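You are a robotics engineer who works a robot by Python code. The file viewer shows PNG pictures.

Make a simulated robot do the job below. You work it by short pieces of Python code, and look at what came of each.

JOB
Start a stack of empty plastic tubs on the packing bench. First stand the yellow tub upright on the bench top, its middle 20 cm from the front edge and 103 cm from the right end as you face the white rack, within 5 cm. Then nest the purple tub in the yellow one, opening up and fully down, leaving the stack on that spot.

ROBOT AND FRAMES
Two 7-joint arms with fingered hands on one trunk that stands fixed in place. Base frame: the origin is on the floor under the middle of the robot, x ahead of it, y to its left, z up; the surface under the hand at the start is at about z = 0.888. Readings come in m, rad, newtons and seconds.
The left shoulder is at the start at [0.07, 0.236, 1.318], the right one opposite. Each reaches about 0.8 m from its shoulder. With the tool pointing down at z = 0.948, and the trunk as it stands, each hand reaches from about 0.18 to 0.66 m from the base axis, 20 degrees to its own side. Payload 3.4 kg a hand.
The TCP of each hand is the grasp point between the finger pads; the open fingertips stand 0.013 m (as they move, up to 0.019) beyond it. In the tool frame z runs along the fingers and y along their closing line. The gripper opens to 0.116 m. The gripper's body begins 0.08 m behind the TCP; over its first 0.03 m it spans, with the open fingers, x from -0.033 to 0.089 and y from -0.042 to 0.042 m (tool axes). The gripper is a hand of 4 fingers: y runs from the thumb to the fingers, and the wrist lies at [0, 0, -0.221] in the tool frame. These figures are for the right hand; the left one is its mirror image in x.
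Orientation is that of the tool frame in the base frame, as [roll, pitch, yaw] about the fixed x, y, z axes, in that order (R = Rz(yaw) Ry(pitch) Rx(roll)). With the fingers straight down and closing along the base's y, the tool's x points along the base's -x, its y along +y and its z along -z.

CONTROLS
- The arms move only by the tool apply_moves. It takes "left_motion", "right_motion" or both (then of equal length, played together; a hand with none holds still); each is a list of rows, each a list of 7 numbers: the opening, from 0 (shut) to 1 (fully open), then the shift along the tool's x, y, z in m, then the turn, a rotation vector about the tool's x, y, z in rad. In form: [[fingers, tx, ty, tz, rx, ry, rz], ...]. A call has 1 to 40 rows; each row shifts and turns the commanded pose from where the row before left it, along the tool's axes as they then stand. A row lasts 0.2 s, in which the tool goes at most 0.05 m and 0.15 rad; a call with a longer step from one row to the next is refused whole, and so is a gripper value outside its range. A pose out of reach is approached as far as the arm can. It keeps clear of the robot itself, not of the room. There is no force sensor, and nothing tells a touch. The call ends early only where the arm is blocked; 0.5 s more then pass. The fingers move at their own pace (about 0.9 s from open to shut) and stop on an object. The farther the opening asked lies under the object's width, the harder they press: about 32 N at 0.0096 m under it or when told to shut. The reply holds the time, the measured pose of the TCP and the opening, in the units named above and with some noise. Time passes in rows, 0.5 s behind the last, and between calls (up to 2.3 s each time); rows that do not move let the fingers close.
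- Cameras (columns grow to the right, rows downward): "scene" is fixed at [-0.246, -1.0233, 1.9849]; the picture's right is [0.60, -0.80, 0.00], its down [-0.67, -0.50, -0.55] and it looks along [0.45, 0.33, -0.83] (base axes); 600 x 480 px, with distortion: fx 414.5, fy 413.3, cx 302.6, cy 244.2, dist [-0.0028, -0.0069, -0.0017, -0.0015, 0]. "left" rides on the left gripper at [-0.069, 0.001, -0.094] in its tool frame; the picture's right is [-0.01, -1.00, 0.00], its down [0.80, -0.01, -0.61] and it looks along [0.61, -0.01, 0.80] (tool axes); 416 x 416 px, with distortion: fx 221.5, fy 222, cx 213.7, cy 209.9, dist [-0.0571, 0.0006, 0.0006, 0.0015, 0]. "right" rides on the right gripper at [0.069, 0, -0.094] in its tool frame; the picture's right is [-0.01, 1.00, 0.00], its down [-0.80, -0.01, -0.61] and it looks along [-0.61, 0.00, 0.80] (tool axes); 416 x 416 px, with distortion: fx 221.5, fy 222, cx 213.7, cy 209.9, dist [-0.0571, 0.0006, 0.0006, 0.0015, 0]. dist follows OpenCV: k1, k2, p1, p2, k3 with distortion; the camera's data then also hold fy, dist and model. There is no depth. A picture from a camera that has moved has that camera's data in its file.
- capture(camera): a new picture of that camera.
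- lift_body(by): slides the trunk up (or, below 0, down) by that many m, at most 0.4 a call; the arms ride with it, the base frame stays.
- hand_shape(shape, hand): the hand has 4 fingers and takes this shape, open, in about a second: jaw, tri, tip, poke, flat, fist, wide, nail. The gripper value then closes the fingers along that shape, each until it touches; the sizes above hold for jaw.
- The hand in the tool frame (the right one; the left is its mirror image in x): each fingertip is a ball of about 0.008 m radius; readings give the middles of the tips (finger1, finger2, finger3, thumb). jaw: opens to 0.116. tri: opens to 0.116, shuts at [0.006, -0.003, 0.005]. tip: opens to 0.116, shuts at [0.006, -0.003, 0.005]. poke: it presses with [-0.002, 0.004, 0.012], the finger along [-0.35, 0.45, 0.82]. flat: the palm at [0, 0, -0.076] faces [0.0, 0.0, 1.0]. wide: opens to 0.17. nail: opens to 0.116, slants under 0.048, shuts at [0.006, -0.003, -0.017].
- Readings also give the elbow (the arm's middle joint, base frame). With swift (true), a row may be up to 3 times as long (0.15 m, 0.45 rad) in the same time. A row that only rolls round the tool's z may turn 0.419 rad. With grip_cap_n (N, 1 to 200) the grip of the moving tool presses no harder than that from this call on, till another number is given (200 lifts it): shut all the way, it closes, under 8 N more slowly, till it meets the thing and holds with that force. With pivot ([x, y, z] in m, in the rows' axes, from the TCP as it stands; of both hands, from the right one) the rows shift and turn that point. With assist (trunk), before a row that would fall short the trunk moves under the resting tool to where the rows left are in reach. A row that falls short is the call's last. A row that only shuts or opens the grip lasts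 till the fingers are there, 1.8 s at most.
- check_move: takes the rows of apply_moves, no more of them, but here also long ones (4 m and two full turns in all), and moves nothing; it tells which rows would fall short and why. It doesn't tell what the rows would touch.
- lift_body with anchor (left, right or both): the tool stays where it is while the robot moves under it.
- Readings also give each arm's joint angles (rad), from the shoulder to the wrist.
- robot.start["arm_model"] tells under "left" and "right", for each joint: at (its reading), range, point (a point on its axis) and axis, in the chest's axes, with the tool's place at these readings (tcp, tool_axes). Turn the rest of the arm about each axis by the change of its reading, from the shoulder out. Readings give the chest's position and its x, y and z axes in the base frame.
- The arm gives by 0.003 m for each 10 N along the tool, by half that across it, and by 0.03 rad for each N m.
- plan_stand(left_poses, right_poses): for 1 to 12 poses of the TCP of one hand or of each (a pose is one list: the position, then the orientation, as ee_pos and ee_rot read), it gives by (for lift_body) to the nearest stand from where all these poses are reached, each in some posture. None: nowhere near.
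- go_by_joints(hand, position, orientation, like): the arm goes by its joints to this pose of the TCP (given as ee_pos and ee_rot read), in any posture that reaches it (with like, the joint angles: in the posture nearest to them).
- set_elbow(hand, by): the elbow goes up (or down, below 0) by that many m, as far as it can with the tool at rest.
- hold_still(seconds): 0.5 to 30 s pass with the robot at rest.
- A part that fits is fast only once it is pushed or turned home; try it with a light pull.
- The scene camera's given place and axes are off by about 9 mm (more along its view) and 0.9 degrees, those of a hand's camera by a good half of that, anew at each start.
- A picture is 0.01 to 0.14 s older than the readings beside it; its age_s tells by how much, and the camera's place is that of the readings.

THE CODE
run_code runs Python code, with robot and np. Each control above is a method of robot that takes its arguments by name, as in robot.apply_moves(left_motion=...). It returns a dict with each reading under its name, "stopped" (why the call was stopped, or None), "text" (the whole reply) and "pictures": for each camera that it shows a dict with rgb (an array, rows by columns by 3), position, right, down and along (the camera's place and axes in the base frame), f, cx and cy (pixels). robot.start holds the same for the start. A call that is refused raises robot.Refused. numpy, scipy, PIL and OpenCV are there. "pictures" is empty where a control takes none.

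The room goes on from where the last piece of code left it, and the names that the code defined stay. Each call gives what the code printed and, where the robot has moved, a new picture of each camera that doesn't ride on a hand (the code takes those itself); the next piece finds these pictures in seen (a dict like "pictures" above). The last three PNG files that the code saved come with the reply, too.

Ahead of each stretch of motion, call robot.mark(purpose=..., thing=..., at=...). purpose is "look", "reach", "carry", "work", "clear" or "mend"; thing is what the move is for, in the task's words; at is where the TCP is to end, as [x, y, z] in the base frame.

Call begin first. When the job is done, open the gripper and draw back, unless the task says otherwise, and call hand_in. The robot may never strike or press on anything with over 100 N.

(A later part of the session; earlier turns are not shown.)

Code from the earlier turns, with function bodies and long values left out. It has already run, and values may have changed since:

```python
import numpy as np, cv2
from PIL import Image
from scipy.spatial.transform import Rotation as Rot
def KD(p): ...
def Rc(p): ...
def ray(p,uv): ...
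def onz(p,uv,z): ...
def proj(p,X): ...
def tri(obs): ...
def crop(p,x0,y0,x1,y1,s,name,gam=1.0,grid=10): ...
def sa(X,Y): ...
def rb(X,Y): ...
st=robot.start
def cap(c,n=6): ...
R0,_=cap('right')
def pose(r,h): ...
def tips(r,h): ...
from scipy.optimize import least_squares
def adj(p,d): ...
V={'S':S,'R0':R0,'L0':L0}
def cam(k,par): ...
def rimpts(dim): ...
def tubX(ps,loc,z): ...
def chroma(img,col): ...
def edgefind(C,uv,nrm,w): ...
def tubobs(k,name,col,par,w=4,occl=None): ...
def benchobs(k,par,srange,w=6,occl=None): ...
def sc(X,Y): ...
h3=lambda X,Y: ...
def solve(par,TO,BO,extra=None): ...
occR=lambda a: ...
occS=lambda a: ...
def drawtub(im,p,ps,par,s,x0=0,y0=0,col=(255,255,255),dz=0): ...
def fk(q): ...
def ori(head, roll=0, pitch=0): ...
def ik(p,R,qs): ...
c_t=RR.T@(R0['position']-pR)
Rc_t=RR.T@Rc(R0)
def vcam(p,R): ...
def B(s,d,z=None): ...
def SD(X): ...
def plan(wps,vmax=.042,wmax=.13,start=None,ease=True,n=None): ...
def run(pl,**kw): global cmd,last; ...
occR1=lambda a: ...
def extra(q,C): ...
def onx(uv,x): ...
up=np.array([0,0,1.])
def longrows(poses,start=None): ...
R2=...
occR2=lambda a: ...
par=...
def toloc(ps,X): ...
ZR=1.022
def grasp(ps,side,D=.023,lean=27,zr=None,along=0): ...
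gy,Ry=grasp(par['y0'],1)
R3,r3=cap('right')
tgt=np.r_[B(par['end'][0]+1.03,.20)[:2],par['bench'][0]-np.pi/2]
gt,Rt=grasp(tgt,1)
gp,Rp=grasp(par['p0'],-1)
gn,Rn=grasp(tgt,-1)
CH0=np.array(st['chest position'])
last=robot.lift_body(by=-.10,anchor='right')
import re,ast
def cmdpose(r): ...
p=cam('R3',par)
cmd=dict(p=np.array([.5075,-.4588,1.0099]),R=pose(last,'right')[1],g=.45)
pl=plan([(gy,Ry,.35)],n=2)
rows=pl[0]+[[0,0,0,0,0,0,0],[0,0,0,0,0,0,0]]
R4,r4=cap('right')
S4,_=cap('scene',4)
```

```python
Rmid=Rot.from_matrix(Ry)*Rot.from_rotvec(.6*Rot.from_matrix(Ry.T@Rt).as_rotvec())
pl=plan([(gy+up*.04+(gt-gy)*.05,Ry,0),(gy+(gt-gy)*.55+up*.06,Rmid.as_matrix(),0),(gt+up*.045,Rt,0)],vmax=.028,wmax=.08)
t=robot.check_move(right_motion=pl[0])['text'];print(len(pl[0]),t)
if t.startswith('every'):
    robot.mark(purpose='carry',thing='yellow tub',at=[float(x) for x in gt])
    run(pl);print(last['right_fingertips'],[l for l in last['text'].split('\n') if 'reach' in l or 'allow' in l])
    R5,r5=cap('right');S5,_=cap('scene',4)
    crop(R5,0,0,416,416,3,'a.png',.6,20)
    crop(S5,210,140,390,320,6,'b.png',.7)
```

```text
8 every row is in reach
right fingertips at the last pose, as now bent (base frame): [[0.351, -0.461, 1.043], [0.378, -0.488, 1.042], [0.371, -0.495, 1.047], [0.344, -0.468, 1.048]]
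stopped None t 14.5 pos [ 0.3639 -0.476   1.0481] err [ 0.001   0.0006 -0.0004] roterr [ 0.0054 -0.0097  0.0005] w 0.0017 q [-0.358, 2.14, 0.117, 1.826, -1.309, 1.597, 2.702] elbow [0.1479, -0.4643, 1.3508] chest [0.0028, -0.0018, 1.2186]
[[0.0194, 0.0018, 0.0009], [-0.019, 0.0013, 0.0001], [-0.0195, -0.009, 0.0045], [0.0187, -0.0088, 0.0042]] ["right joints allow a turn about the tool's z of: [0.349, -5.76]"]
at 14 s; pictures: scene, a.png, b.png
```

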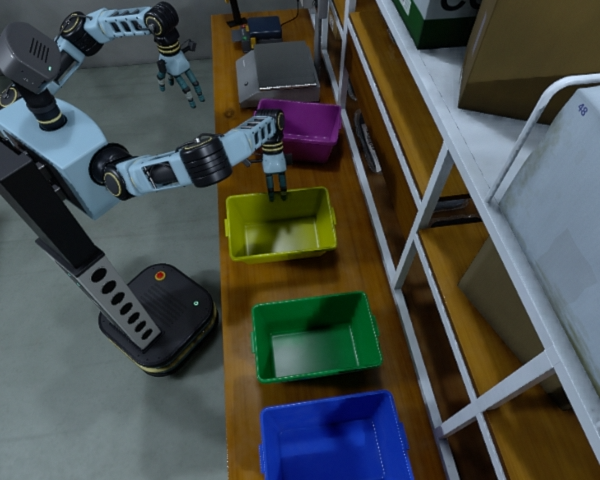

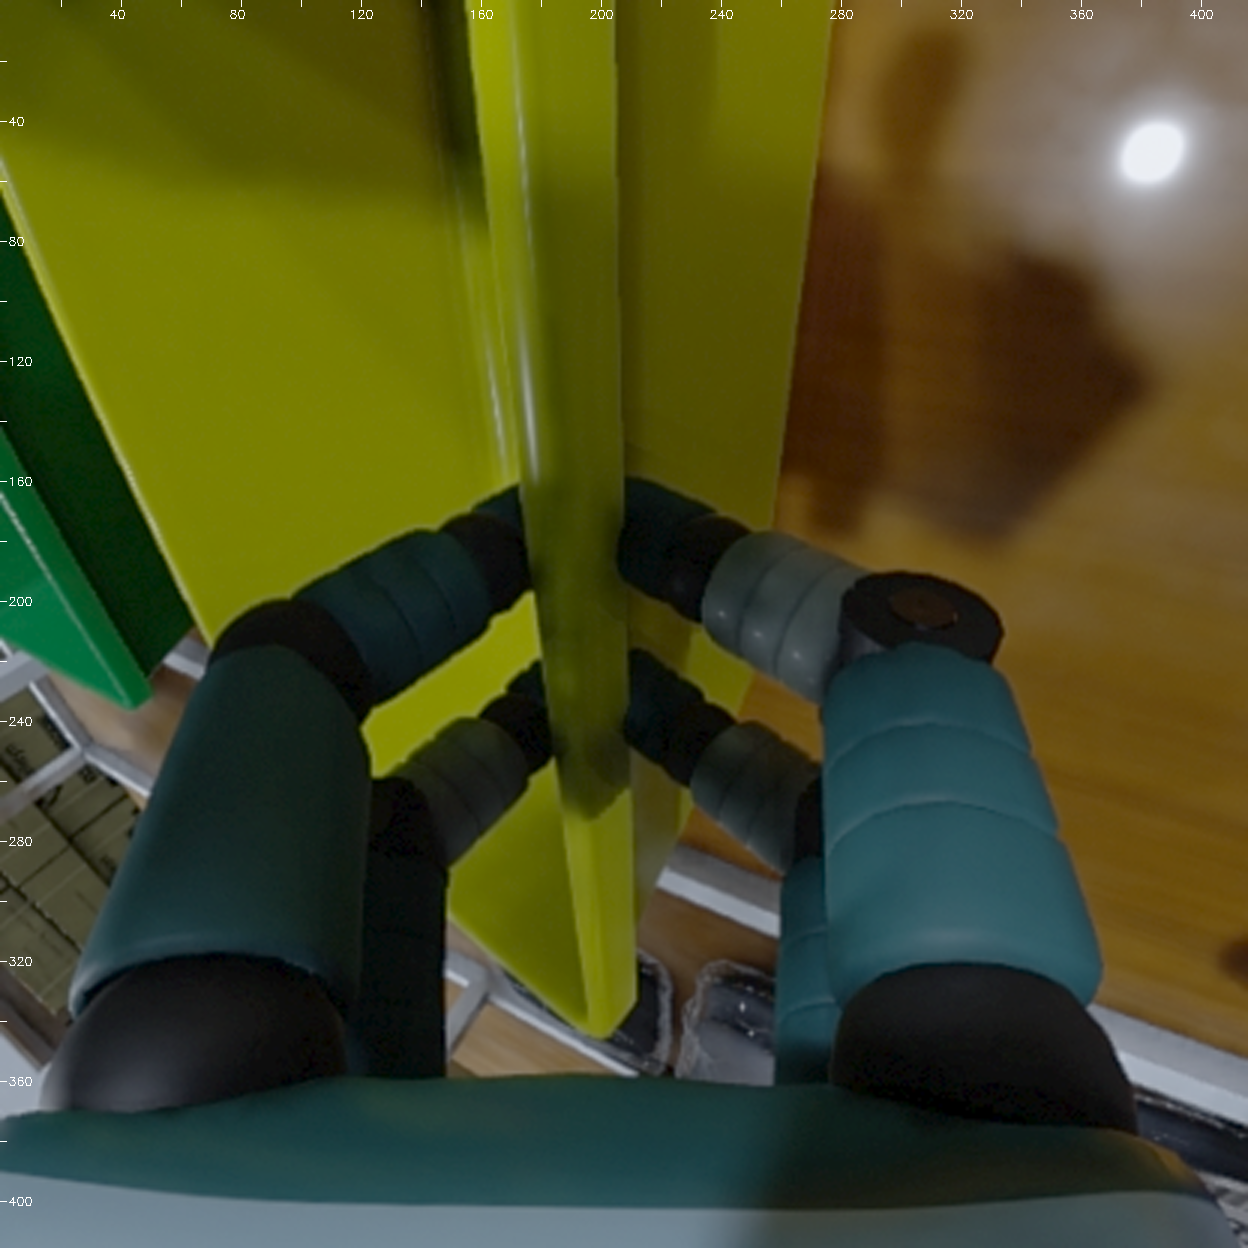

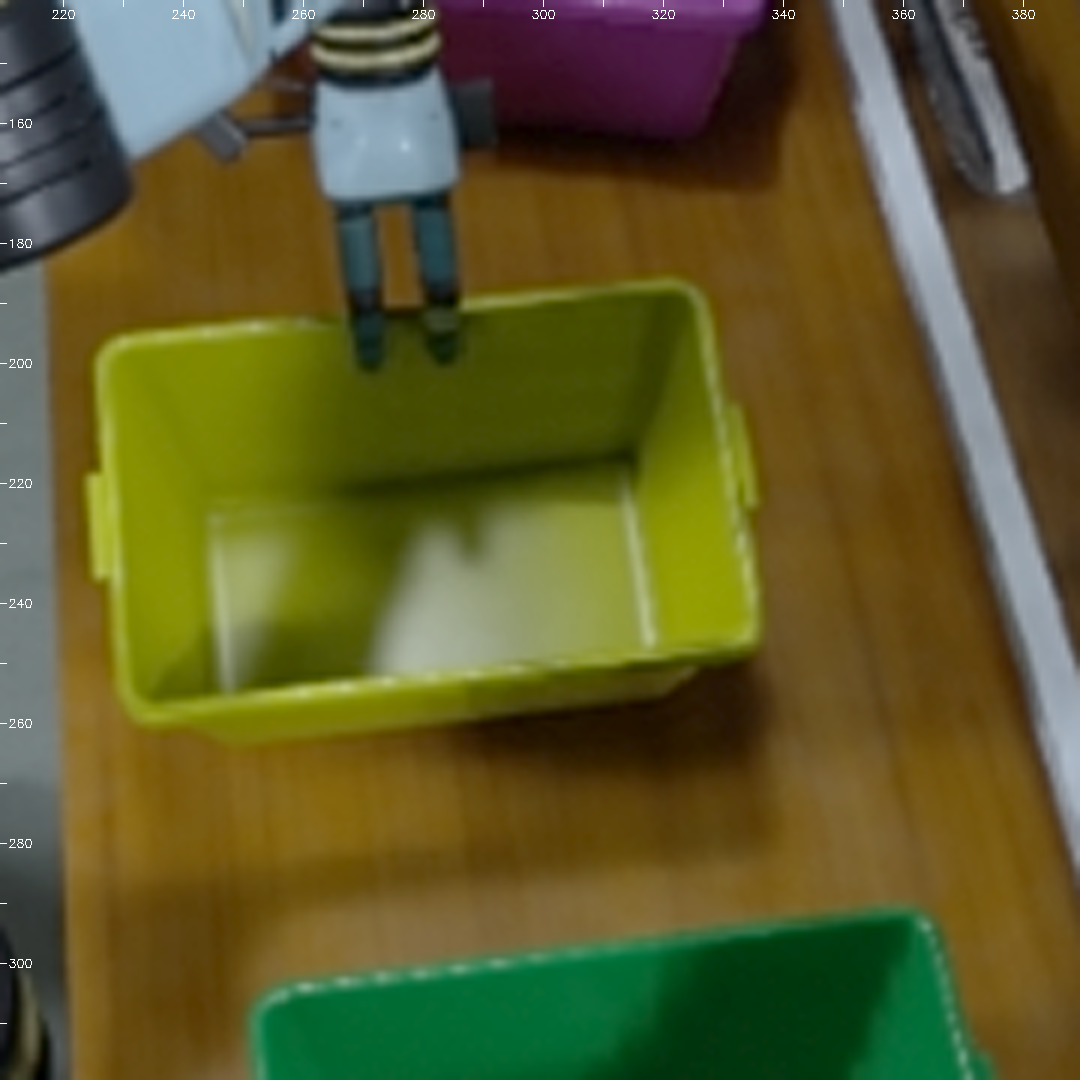

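```python
tc=dict(R0);tc['position']=c_t;tc['right'],tc['down'],tc['along']=Rc_t.T;tc=adj(tc,par['right'])
def bear(uv): d=ray(tc,[uv])[0];return np.arctan2(d[1],d[2])
sec={'in':(.097,.134),'lip':(.1035,.120),'base':(.071,.002),'far':(-.1025,.133),'floor':(-.065,.004)}
def fitsec(obs,side,x0):
    # x: tool y,z of the pinch point of the wall, angle of tub's down direction from tool z
    def pt(x,k):
        o,h=sec[k];o-=.0931;h-=.111;a=x[2]
        dn=np.array([np.sin(a),np.cos(a)])*[side,1];out=np.array([np.cos(a),-np.sin(a)])*[side,1]
        return x[:2]+o*out-h*dn
    def f(x):
        r=[]
        for k,uv in obs:
            v=pt(x,k)-tc['position'][1:];r.append((np.arctan2(v[0],v[1])-bear(uv))*221)
        return r
    s=least_squares(f,x0);return s.x,s.fun
for nm,o in [('R4',[('in',h3(553,460)),('lip',h3(651,460)),('base',h3(722,460)),('far',h3(60,590)),('floor',h3(375,230))]),('R5',[('in',h3(520,460)),('lip',h3(624,460)),('base',h3(782,460)),('far',h3(130,465)),('floor',h3(490,330))])]:
    x,f=fitsec(o,1,[0,.005,.47]);print(nm,x[:2],np.degrees(x[2]),f)
```

```text
R4 [0.0013 0.0054] 27.33165437897852 [ 0.0349 -0.0859  0.428   0.3616 -0.7387]
R5 [0.0003 0.0078] 38.18189015642258 [-0.504   0.5413  0.3305  0.9881 -1.3559]
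at 14 s; pictures: none, as the robot has not moved
```

```python
def hold(ps,side,lean,pin=(0.0003,.0078),dz=0):
    R=ori(np.degrees(ps[2]),-side*lean)
    X=tubX(ps,np.array([[0,side*.0931]]),.999+dz)[0]
    return X-R@np.array([0,side*pin[0],pin[1]]),R
gt2,Rt2=hold(tgt,1,37.5,dz=-.0005);print(gt2)
pl=plan([(gt2+up*.016,ori(np.degrees(tgt[2]),-36),0),(gt2,Rt2,0)],vmax=.015,wmax=.07)
t=robot.check_move(right_motion=pl[0])['text'];print(len(pl[0]),t)
if t.startswith('every'):
    robot.mark(purpose='carry',thing='yellow tub',at=[float(x) for x in gt2])
    run(pl);print(last['right_fingertips'],[l for l in last['text'].split('\n') if 'reach' in l or 'allow' in l])
    R6,r6=cap('right');S6,_=cap('scene',4)
    V['S6']=S6;V['R6']=R6
    p=cam('S6',par);im=cv2.resize((255*(p['rgb'][140:320,210:390]/255.)**.7).astype(np.uint8),None,fx=6,fy=6,interpolation=cv2.INTER_CUBIC)
    drawtub(im,p,tgt,par,6,210,140);Image.fromarray(im).save('b.png')
    crop(R6,0,0,416,416,3,'a.png',.6,20)
```

```text
[ 0.3645 -0.475   1.0049]
5 every row is in reach
right fingertips at the last pose, as now bent (base frame): [[0.352, -0.461, 1.003], [0.378, -0.488, 1.003], [0.37, -0.496, 1.006], [0.344, -0.468, 1.007]]
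stopped None t 16.5 pos [ 0.364  -0.4754  1.0035] err [-0.0005 -0.0004 -0.0014] roterr [-0.0008 -0.0049 -0.0035] w 0.0017 q [-0.66, 2.288, 0.192, 1.761, -1.304, 1.555, 2.786] elbow [0.2042, -0.44, 1.3449] chest [0.0029, -0.0017, 1.2186]
[[0.0194, 0.0018, 0.0009], [-0.019, 0.0013, 0.0001], [-0.0191, -0.0083, 0.0042], [0.0187, -0.0088, 0.0042]] ["right joints allow a turn about the tool's z of: [0.175, -5.76]"]
at 17 s; pictures: scene, b.png, a.png
```

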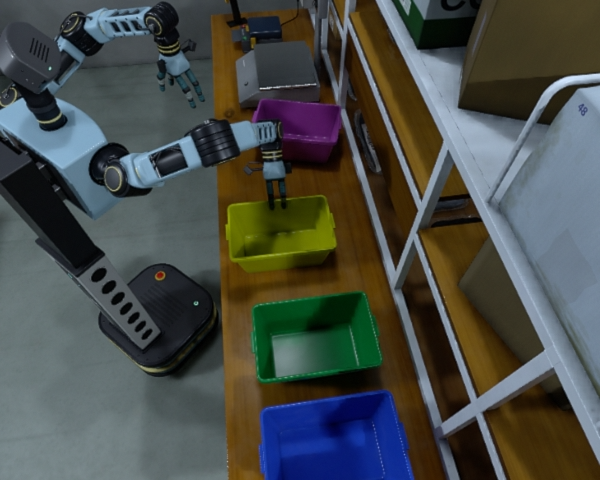

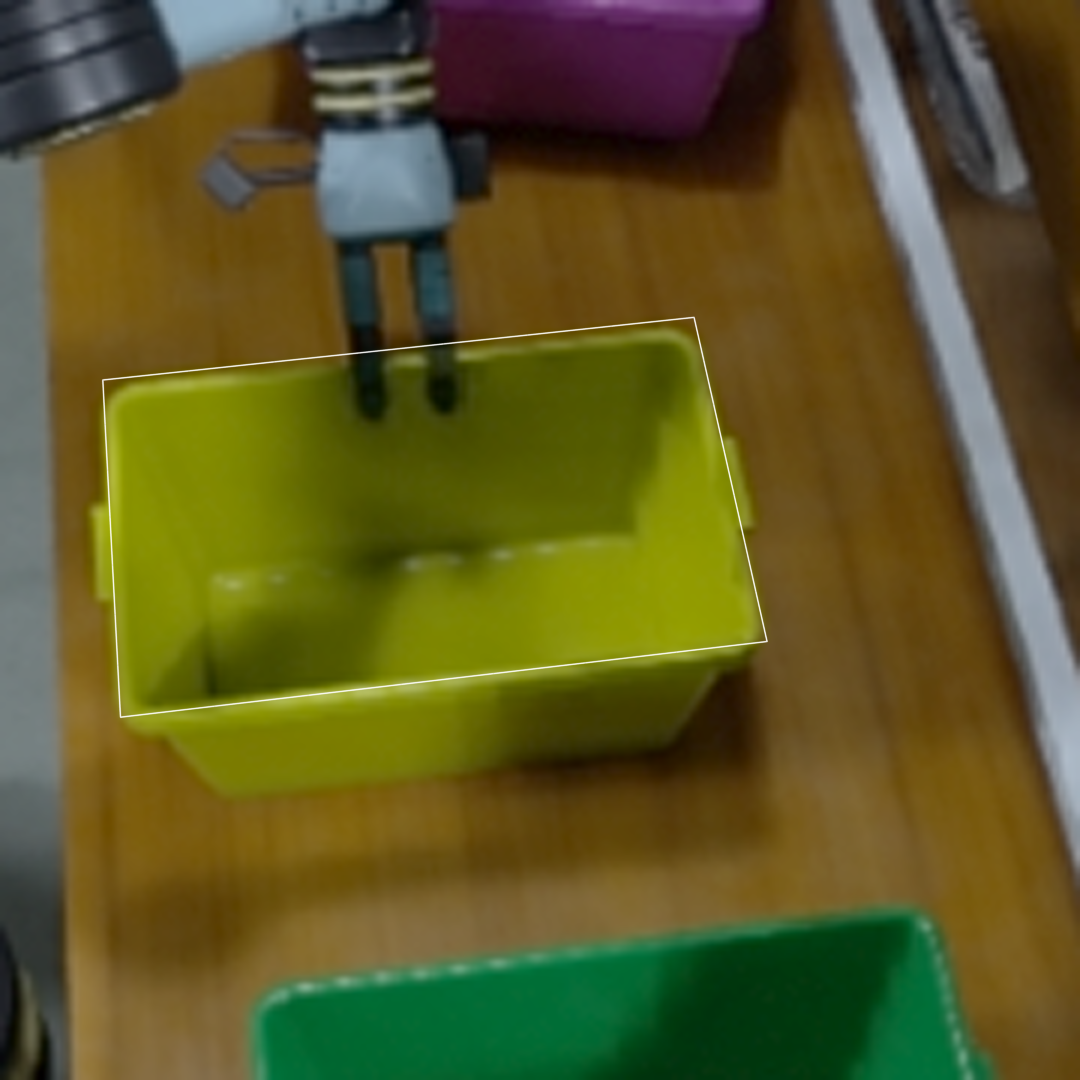

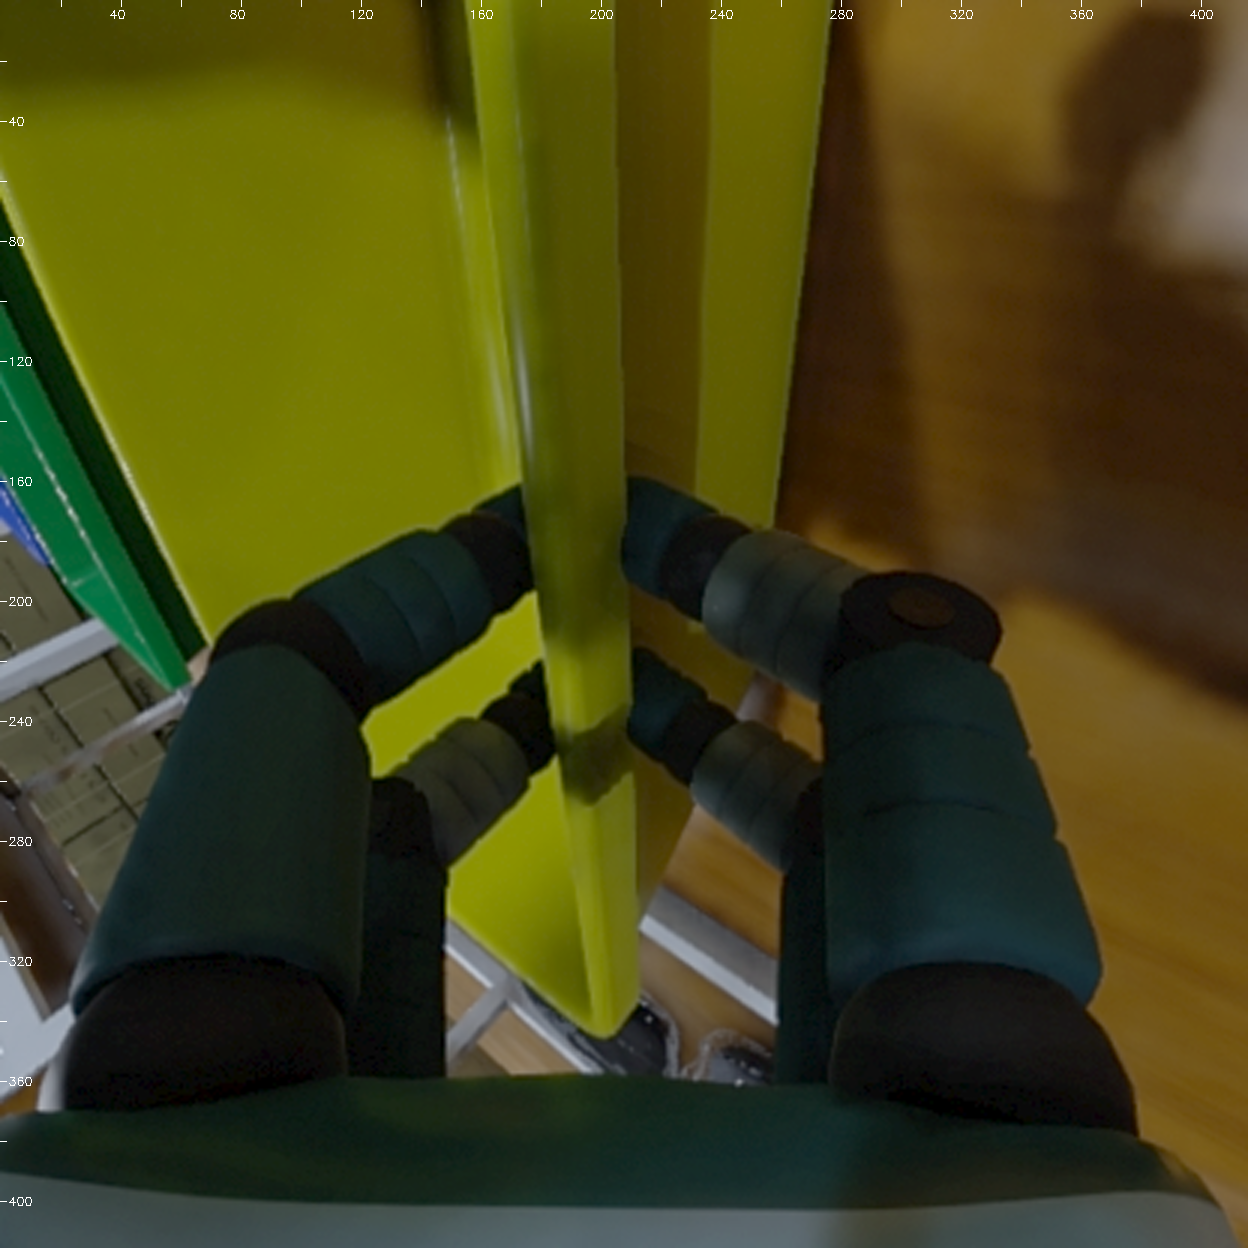

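```python
gp,Rp=grasp(par['p0'],-1,D=.022,lean=36)
back=cmd['p']-.055*cmd['R'][:,2]+up*.008
rel=[[.5,0,0,0,0,0,0]]
s0=dict(cmd);s0['g']=.5
plA=plan([(back,cmd['R'],.55)],start=s0,n=2,ease=False)
prep=gp-.08*Rp[:,2]
plB=plan([((back+prep)/2+up*.03,ori(-52,0),.55),(prep,Rp,.55)],start=plA[1],wmax=.135)
plC=plan([(gp,Rp,.4)],start=plB[1],vmax=.03)
t=robot.check_move(right_motion=rel+plA[0]+plB[0]+plC[0])['text'];print(len(plB[0]),t)
print(min(p[2] for p,R in plB[2]),SD(gp),SD(prep))
```

```text
11 every row is in reach
right fingertips at the last pose, as now bent (base frame): [[0.609, -0.328, 1.005], [0.627, -0.361, 1.006], [0.622, -0.364, 0.996], [0.603, -0.331, 0.997]]
1.063106662842196 [[0.1944 0.2849 1.004 ]] [[0.1493 0.2718 1.0688]]
at 17 s; pictures: scene
```

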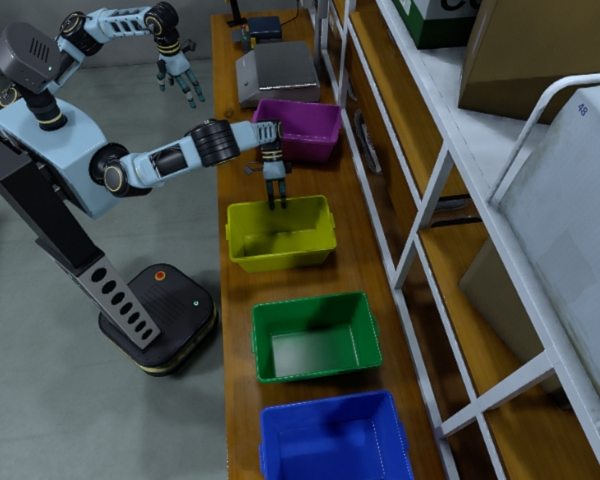

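```python
robot.mark(purpose='clear',thing='yellow tub',at=[float(x) for x in back])
run((rel+plA[0],plA[1]))
if last['stopped'] is None and 'out of reach' not in last['text']:
    robot.mark(purpose='reach',thing='purple tub',at=[float(x) for x in gp])
    run(plB);print([l for l in last['text'].split('\n') if 'reach' in l or 'allow' in l])
R7,r7=cap('right');S7,_=cap('scene',4);V['R7']=R7;V['S7']=S7
def drawtub(im,p,ps,par,s,x0=0,y0=0,col=(255,255,255),dz=0):
    L,W,H,_=par['dim'];loc=np.array([[1,1],[1,-1],[-1,-1],[-1,1],[1,1]])*[L/2,W/2]
    loc=np.concatenate([np.linspace(loc[i],loc[i+1],20) for i in range(4)])
    uv=proj(p,tubX(ps,loc,par['bench'][2]+H+dz));U=(((uv-[x0,y0]+.5)*s)*16).astype(np.int32)
    for i in range(len(U)-1):
        if uv[i,0]>-5000 and uv[i+1,0]>-5000: cv2.line(im,tuple(map(int,U[i])),tuple(map(int,U[i+1])),col,1,cv2.LINE_AA,4)
p=cam('R7',par);im=cv2.resize((255*(p['rgb']/255.)**.6).astype(np.uint8),None,fx=3,fy=3,interpolation=cv2.INTER_CUBIC)
drawtub(im,p,par['p0'],par,3);Image.fromarray(im).save('a.png')
p=cam('S7',par);im=cv2.resize((255*(p['rgb'][90:290,210:390]/255.)**.7).astype(np.uint8),None,fx=6,fy=6,interpolation=cv2.INTER_CUBIC)
drawtub(im,p,tgt,par,6,210,90);drawtub(im,p,par['p0'],par,6,210,90);Image.fromarray(im).save('b.png')
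```

```text
stopped None t 18.5 pos [ 0.3875 -0.4516  1.0561] err [-0.0008 -0.0001 -0.0004] roterr [-0.0001 -0.0042 -0.0035] w 0.0633 q [-0.627, 2.374, 0.272, 1.693, -1.201, 1.66, 2.745] elbow [0.2099, -0.4215, 1.3659] chest [0.0029, -0.0013, 1.2186]
stopped None t 21.2 pos [ 0.5733 -0.3683  1.0705] err [-0.0014 -0.0003  0.0017] roterr [-0.0007 -0.0007 -0.0035] w 0.063 q [-0.651, 1.95, 0.534, 1.663, -1.11, 0.785, 2.841] elbow [0.1613, -0.4855, 1.2952] chest [0.0036, -0.002, 1.2189]
["right joints allow a turn about the tool's z of: [1.047, -5.934]"]
at 21 s; pictures: scene, a.png, b.png
```

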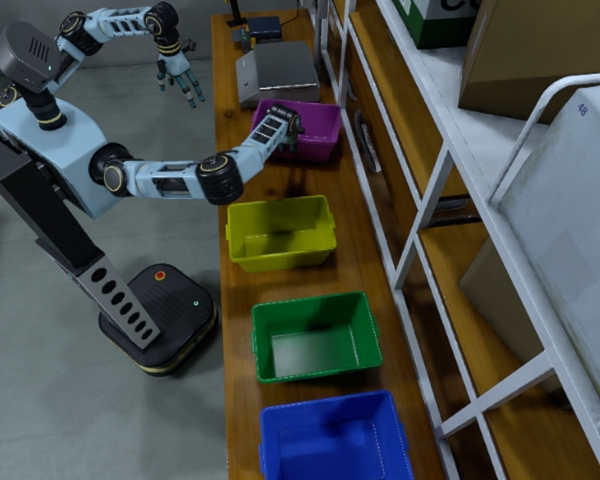

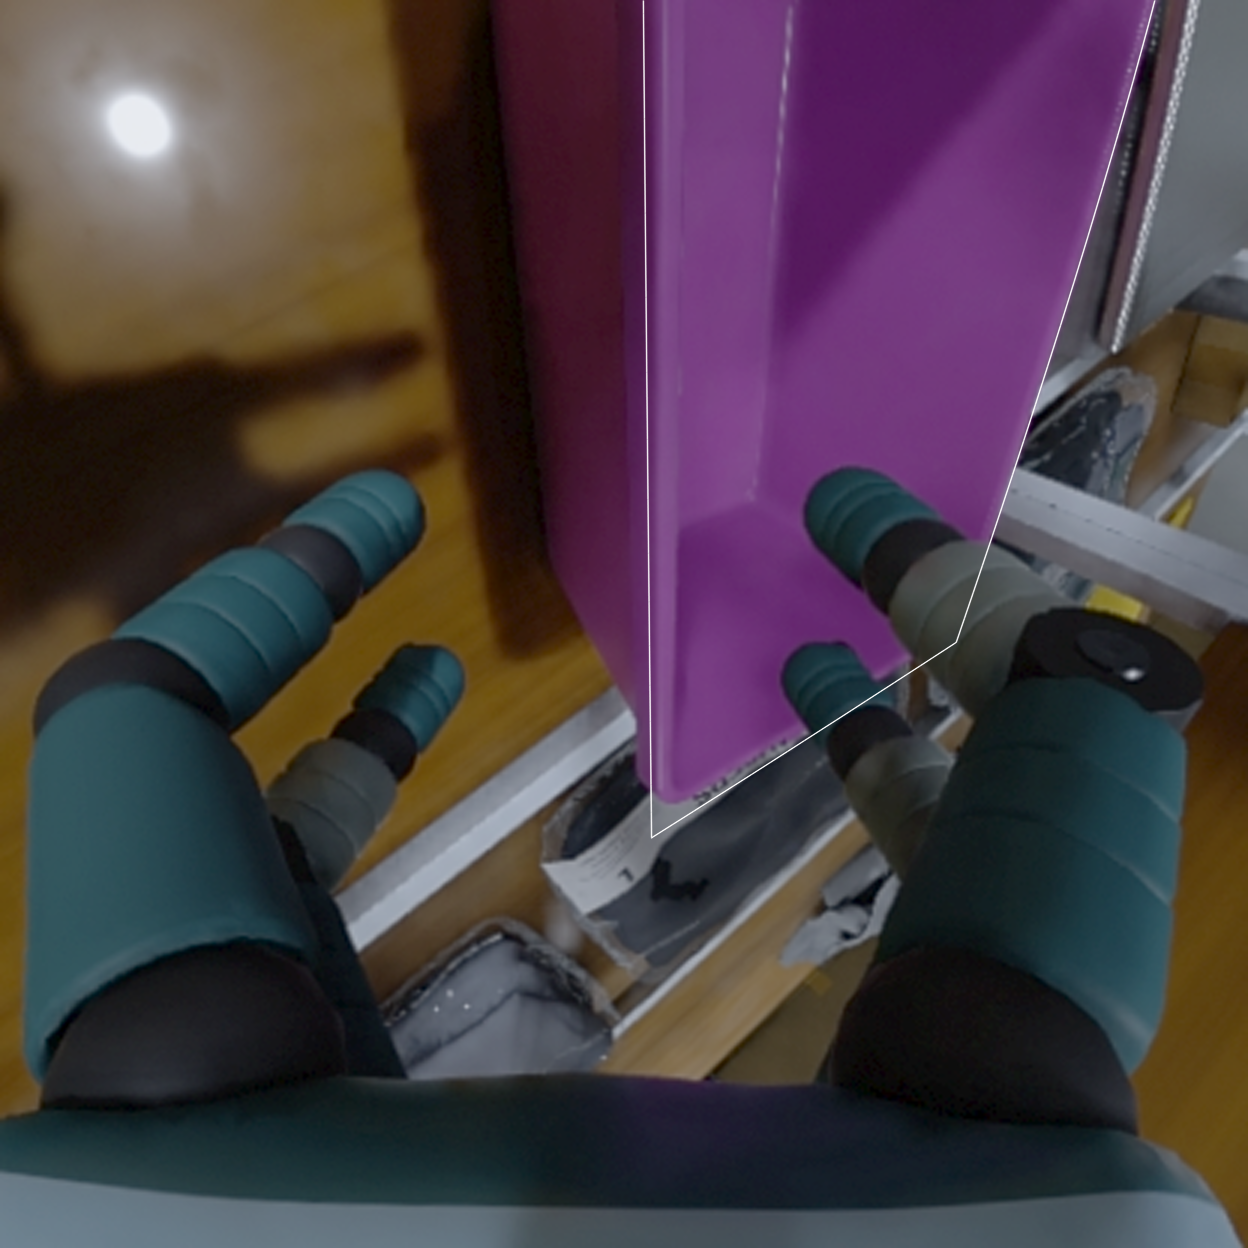

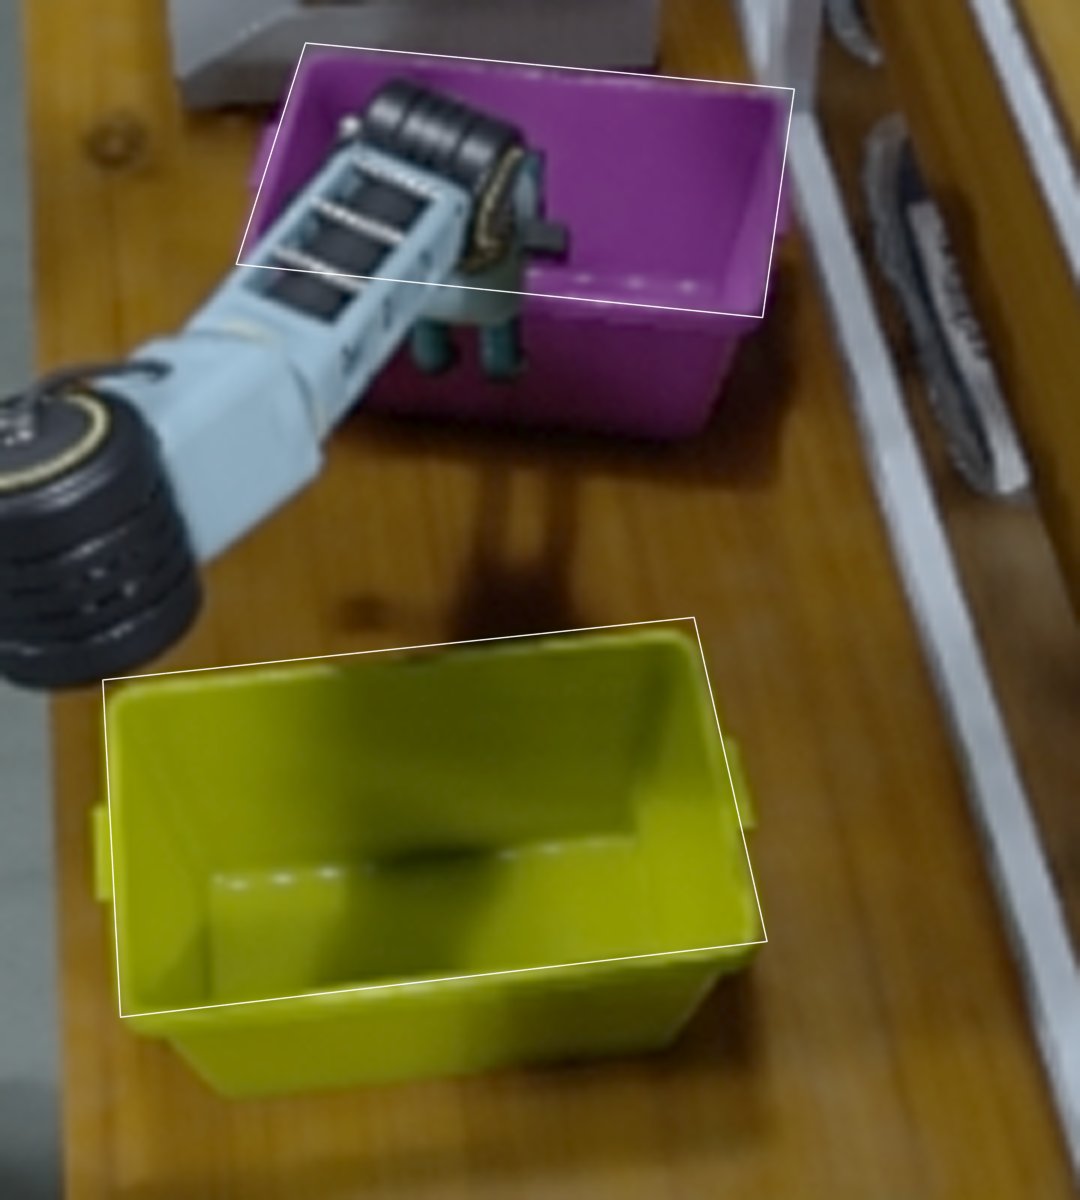

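```python
p=cam('R7',par);ps=par['p0']
print('inner edge',toloc(ps,onz(p,[h3(684,60),h3(680,400),h3(676,700)],ZR)))
print('lip lower',toloc(ps,onz(p,[h3(620,60),h3(627,400),h3(636,750)],ZR-.014)))
print('far rim',toloc(ps,onz(p,[h3(1125,80),h3(1050,350),h3(1003,500)],ZR)))
print('end rim',toloc(ps,onz(p,[h3(700,793),h3(780,738),h3(900,665)],ZR)))
print('floor',toloc(ps,onz(p,[h3(750,497),h3(790,30)],.891)),'base',toloc(ps,onz(p,[h3(495,50),h3(545,540)],.889)))
p=cam('R2',par);print('yellow end rim in R2',toloc(par['y0'],onz(p,[(170,263.7),(190,271.5)],ZR)))
p=cam('R0',par);print('R0 purple near end',toloc(ps,onz(p,[rb(940,625),rb(955,660)],ZR)),'far end',toloc(ps,onz(p,[rb(495,808),rb(585,907)],ZR)),'floor',toloc(ps,onz(p,[rb(893,667),rb(628,771)],.891)))
print('R0 yellow ends',toloc(par['y0'],onz(p,[rb(200,121),rb(470,220),rb(330,724)],ZR)))
def s7(X,Y): return (210+X/6-.5,90+Y/6-.5)
p=cam('S7',par)
print('S purple',toloc(ps,onz(p,[s7(290,90),s7(783,130),s7(770,270),s7(500,66)],ZR)),'base',toloc(ps,onz(p,[s7(697,433)],.888)))
print('S yellow',toloc(tgt,onz(p,[s7(107,740),s7(118,970),s7(706,680),s7(752,890),s7(200,677),s7(600,635)],ZR)),'base',toloc(tgt,onz(p,[s7(228,1097),s7(668,1045)],.888)),'floor',toloc(tgt,onz(p,[s7(210,877),s7(637,838)],.891)))
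print('S yellow0',toloc(par['y0'],onz(p,[sa(215,703),sa(700,472),sa(835,612),sa(300,605),sa(580,467)],ZR)),'base',toloc(par['y0'],onz(p,[sa(407,985),sa(762,808)],.888)),'floor',toloc(par['y0'],onz(p,[sa(628,660)],.891)))
```

```text
inner edge [[-0.0821 -0.093   1.022 ]
 [-0.0157 -0.0925  1.022 ]
 [ 0.0852 -0.0916  1.022 ]]
lip lower [[-0.0829 -0.0982  1.008 ]
 [-0.0134 -0.0986  1.008 ]
 [ 0.1173 -0.099   1.008 ]]
far rim [[-0.0885  0.0958  1.022 ]
 [ 0.0013  0.0998  1.022 ]
 [ 0.0688  0.1011  1.022 ]]
end rim [[ 0.1439 -0.0781  1.022 ]
 [ 0.1405 -0.0337  1.022 ]
 [ 0.1422  0.0494  1.022 ]]
floor [[ 0.1095  0.069   0.891 ]
 [-0.108   0.0695  0.891 ]] base [[-0.0959 -0.067   0.889 ]
 [ 0.0923 -0.068   0.889 ]]
yellow end rim in R2 [[0.1608 0.0362 1.022 ]
 [0.1588 0.0679 1.022 ]]
R0 purple near end [[-0.153  -0.072   1.022 ]
 [-0.1533 -0.0432  1.022 ]] far end [[ 0.147  -0.0696  1.022 ]
 [ 0.1494  0.0511  1.022 ]] floor [[-0.1146  0.0623  0.891 ]
 [ 0.1171  0.0609  0.891 ]]
R0 yellow ends [[-0.1552 -0.0506  1.022 ]
 [-0.1555  0.0616  1.022 ]
 [ 0.15    0.0564  1.022 ]]
S purple [[-0.1534  0.0555  1.022 ]
 [ 0.1503  0.0622  1.022 ]
 [ 0.1541 -0.0629  1.022 ]
 [-0.0292  0.0972  1.022 ]] base [[ 0.1184 -0.0657  0.888 ]]
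S yellow [[-0.1526  0.0625  1.022 ]
 [-0.1531 -0.0764  1.022 ]
 [ 0.1524  0.0595  1.022 ]
 [ 0.1518 -0.0725  1.022 ]
 [-0.1038  0.097   1.022 ]
 [ 0.1031  0.0967  1.022 ]] base [[-0.1156 -0.0742  0.888 ]
 [ 0.1157 -0.0747  0.888 ]] floor [[-0.1157  0.0645  0.891 ]
 [ 0.1202  0.0583  0.891 ]]
S yellow0 [[-0.1559  0.0576  1.022 ]
 [ 0.154   0.0625  1.022 ]
 [ 0.1552 -0.0603  1.022 ]
 [-0.0844  0.0934  1.022 ]
 [ 0.0995  0.1007  1.022 ]] base [[-0.1174 -0.0676  0.888 ]
 [ 0.1183 -0.0704  0.888 ]] floor [[0.1143 0.0599 0.891 ]]
at 21 s; pictures: none, as the robot has not moved
```

```python
o7=[('in',h3(680,400)),('lip',h3(627,400)),('base',h3(520,290)),('far',h3(1050,350)),('floor',h3(770,300))]
x,f=fitsec(o7,-1,[0,.08,.6]);print('R7',x[:2],np.degrees(x[2]),f)
pm,Rm=pose(last,'right');X=pm+Rm@np.r_[0,x[:2]];print(toloc(par['p0'],X))
o2=[('in',h3(613,300)),('lip',h3(666,300)),('base',h3(716,400)),('far',h3(160,345)),('floor',h3(452,290))]
x,f=fitsec(o2,1,[0,.08,.6]);print('R2',x[:2],np.degrees(x[2]),f)
Rm2=Rc(R2)@Rc_t.T;pm2=R2['position']-Rm2@c_t;print(toloc(par['y0'],pm2+Rm2@np.r_[0,x[:2]]))
crop(R7,150,0,400,290,4,'a.png',.7)
```

```text
R7 [0.0044 0.0907] 36.024146759668234 [ 0.0674 -0.1825  0.4996  0.3737 -0.7582]
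[[-0.0001 -0.0878  0.9997]]
R2 [0.0062 0.0907] 27.415009262868438 [ 0.1441  0.0007 -0.753  -0.6162  1.2244]
[[-0.0054  0.0939  1.0006]]
at 21 s; pictures: a.png
```

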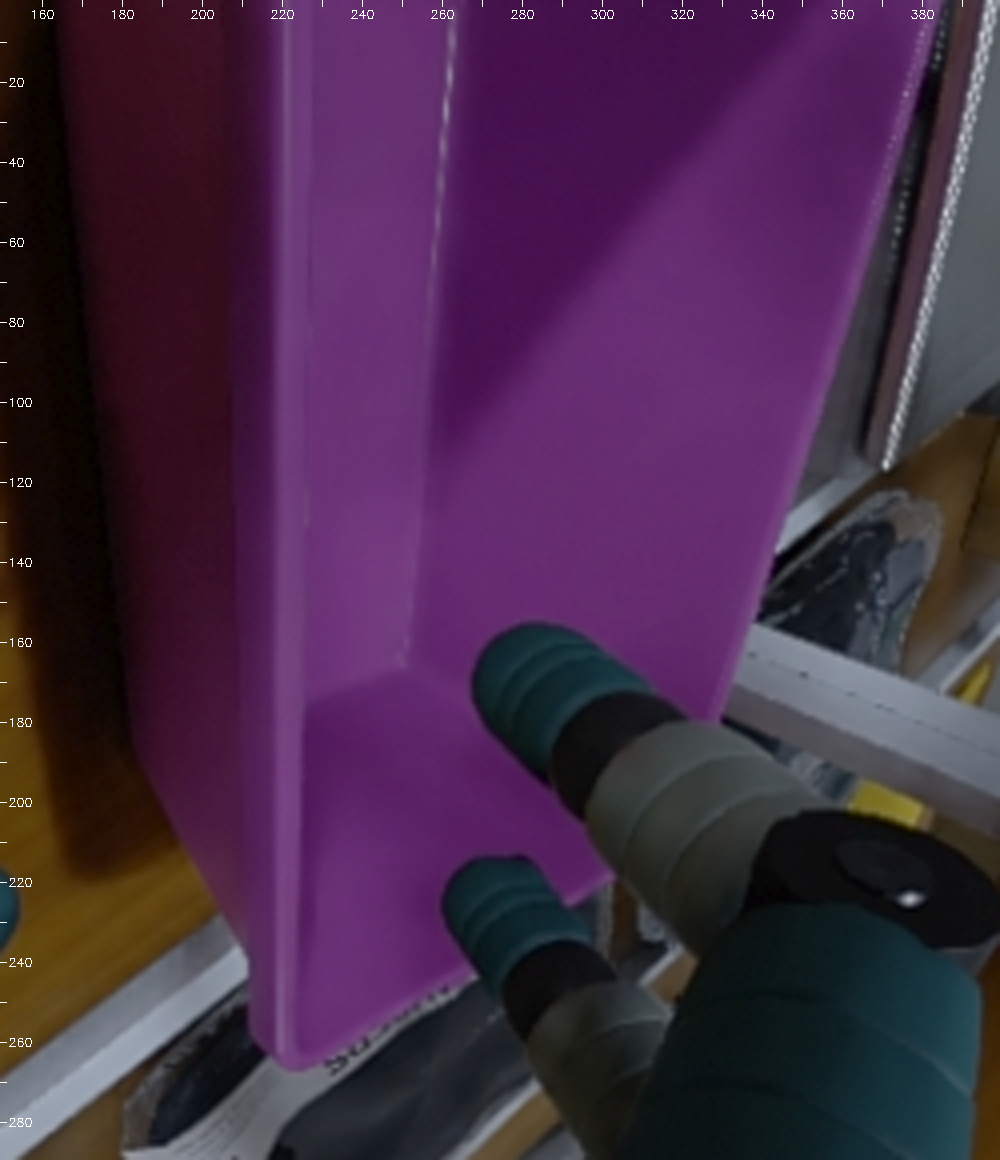

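```python
pp=par['p0'].copy();pp[:2]=tubX(pp,np.array([[-.004,.005]]),0)[0,:2];pp[2]+=.006
gp,Rp=grasp(pp,-1,D=.022,lean=36);print(gp)
pl=plan([(gp,Rp,.4)],vmax=.03)
rows=pl[0]+[[0,0,0,0,0,0,0],[0,0,0,0,0,0,0]];pl[1]['g']=0
t=robot.check_move(right_motion=rows)['text'];print(t)
if t.startswith('every'):
    robot.mark(purpose='reach',thing='purple tub',at=[float(x) for x in gp])
    run((rows,pl[1]));print(last['right_fingertips'],[l for l in last['text'].split('\n') if 'reach' in l or 'allow' in l])
    R8,r8=cap('right');S8,_=cap('scene',4)
    crop(R8,0,0,416,416,3,'a.png',.6,20)
```

```text
[ 0.6187 -0.3401  1.004 ]
every row is in reach
right fingertips at the last pose, as now bent (base frame): [[0.639, -0.307, 1.025], [0.658, -0.34, 1.026], [0.602, -0.371, 0.978], [0.583, -0.338, 0.978]]
stopped None t 25.5 pos [ 0.6198 -0.3423  1.0037] err [ 0.0011 -0.0022 -0.0003] roterr [-0.0017  0.001   0.0015] w 0.0011 q [-0.939, 2.197, 0.541, 1.487, -0.862, 0.546, 2.7] elbow [0.2206, -0.449, 1.3008] chest [0.0039, -0.0018, 1.2194]
[[0.0197, 0.0081, 0.0049], [-0.0193, 0.0079, 0.004], [-0.0194, -0.004, 0.003], [0.0197, -0.0041, 0.0025]] ["right joints allow a turn about the tool's z of: [1.047, -5.76]"]
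at 25 s; pictures: scene, a.png
```

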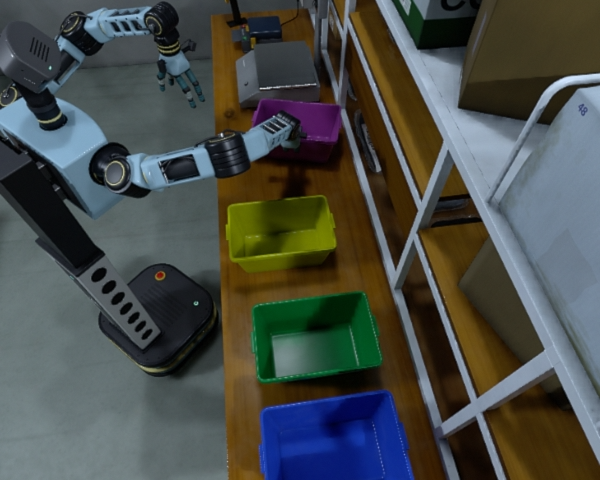

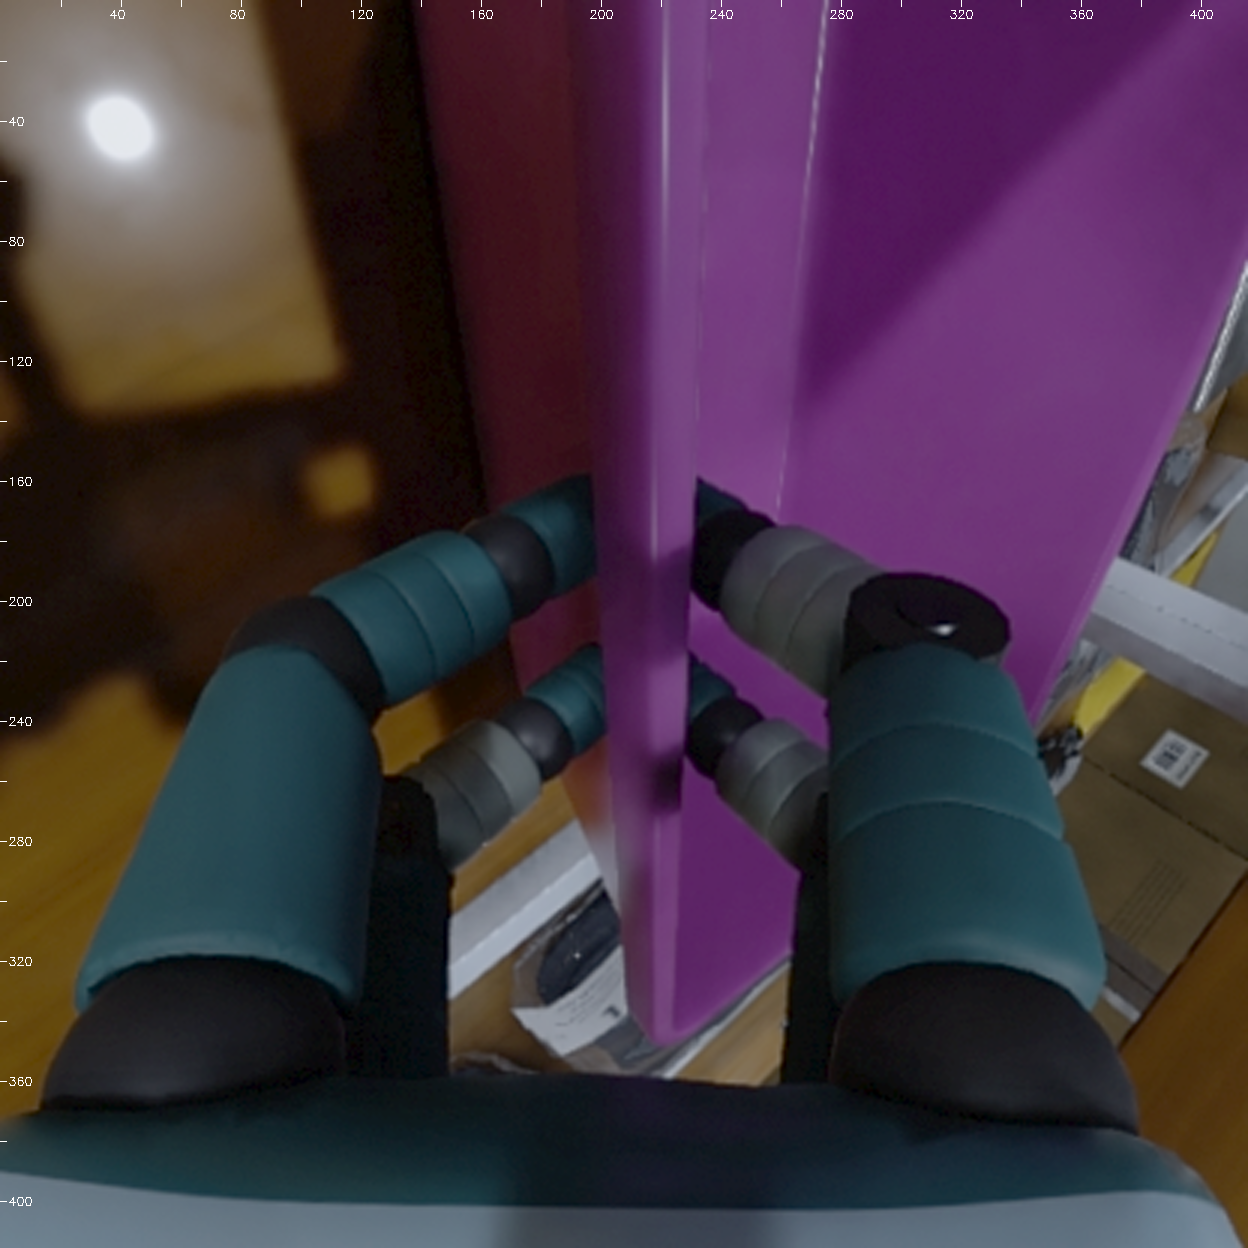

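```python
yt=tgt.copy();yt[:2]=tubX(tgt,np.array([[0,-.002]]),0)[0,:2]
gn,Rn=hold(yt,-1,38)
hv=gn-gp;hv[2]=0
h0=np.degrees(pp[2]);h1=np.degrees(yt[2])
pl=plan([(gp+up*.06+hv*.04,ori(h0+1,37.5),0),(gp+up*.16+hv*.33,ori(h0+6,38),0),(gp+up*.18+hv*.7,ori(h0+13,38),0),(gn+up*.165,Rn,0)],vmax=.034,wmax=.08)
for p_,R_ in pl[2]: print(SD(p_)[0].round(3),end=' ')
t=robot.check_move(right_motion=pl[0])['text'];print(len(pl[0]),t)
pld=plan([(gn+up*.035,Rn,0)],start=pl[1],vmax=.03)
t=robot.check_move(right_motion=pl[0]+pld[0])['text'];print(t)
if t.startswith('every'):
    robot.mark(purpose='carry',thing='purple tub',at=[float(x) for x in gn+up*.036])
    run(pl);print(last['right_fingertips'],[l for l in last['text'].split('\n') if 'reach' in l or 'allow' in l])
    R9,r9=cap('right');S9,_=cap('scene',4)
    crop(R9,0,0,416,416,3,'a.png',.6,20)
    crop(S9,190,130,370,310,6,'b.png',.7)
```

```text
[0.197 0.282 1.022] [0.186 0.281 1.054] [0.171 0.278 1.08 ] [0.148 0.274 1.105] [0.121 0.269 1.128] [0.09  0.264 1.147] [0.059 0.258 1.16 ] [0.028 0.253 1.167] [-0.003  0.247  1.173] [-0.037  0.241  1.178] [-0.07   0.236  1.181] [-0.104  0.23   1.183] [-0.138  0.224  1.184] [-0.17   0.218  1.183] [-0.203  0.212  1.18 ] [-0.236  0.206  1.176] [-0.261  0.202  1.172] [-0.273  0.2    1.17 ] 18 every row is in reach
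right fingertips at the last pose, as now bent (base frame): [[0.217, -0.594, 1.171], [0.242, -0.621, 1.172], [0.236, -0.628, 1.165], [0.209, -0.602, 1.166]]
every row is in reach
right fingertips at the last pose, as now bent (base frame): [[0.217, -0.594, 1.041], [0.243, -0.622, 1.042], [0.237, -0.628, 1.035], [0.209, -0.602, 1.036]]
stopped None t 29.6 pos [ 0.2231 -0.6149  1.17  ] err [-0.0013 -0.001  -0.0003] roterr [-0.0047  0.0019 -0.0045] w 0.0022 q [1.047, 2.258, -1.115, 1.326, -0.602, 1.682, 1.597] elbow [-0.0572, -0.4633, 1.3035] chest [0.0021, -0.0032, 1.2175]
[[0.0197, 0.0081, 0.0049], [-0.0187, 0.0076, 0.0041], [-0.0193, -0.0033, 0.0019], [0.0191, -0.0025, 0.002]] ["right joints allow a turn about the tool's z of: [2.443, -4.887]"]
at 30 s; pictures: scene, a.png, b.png
```

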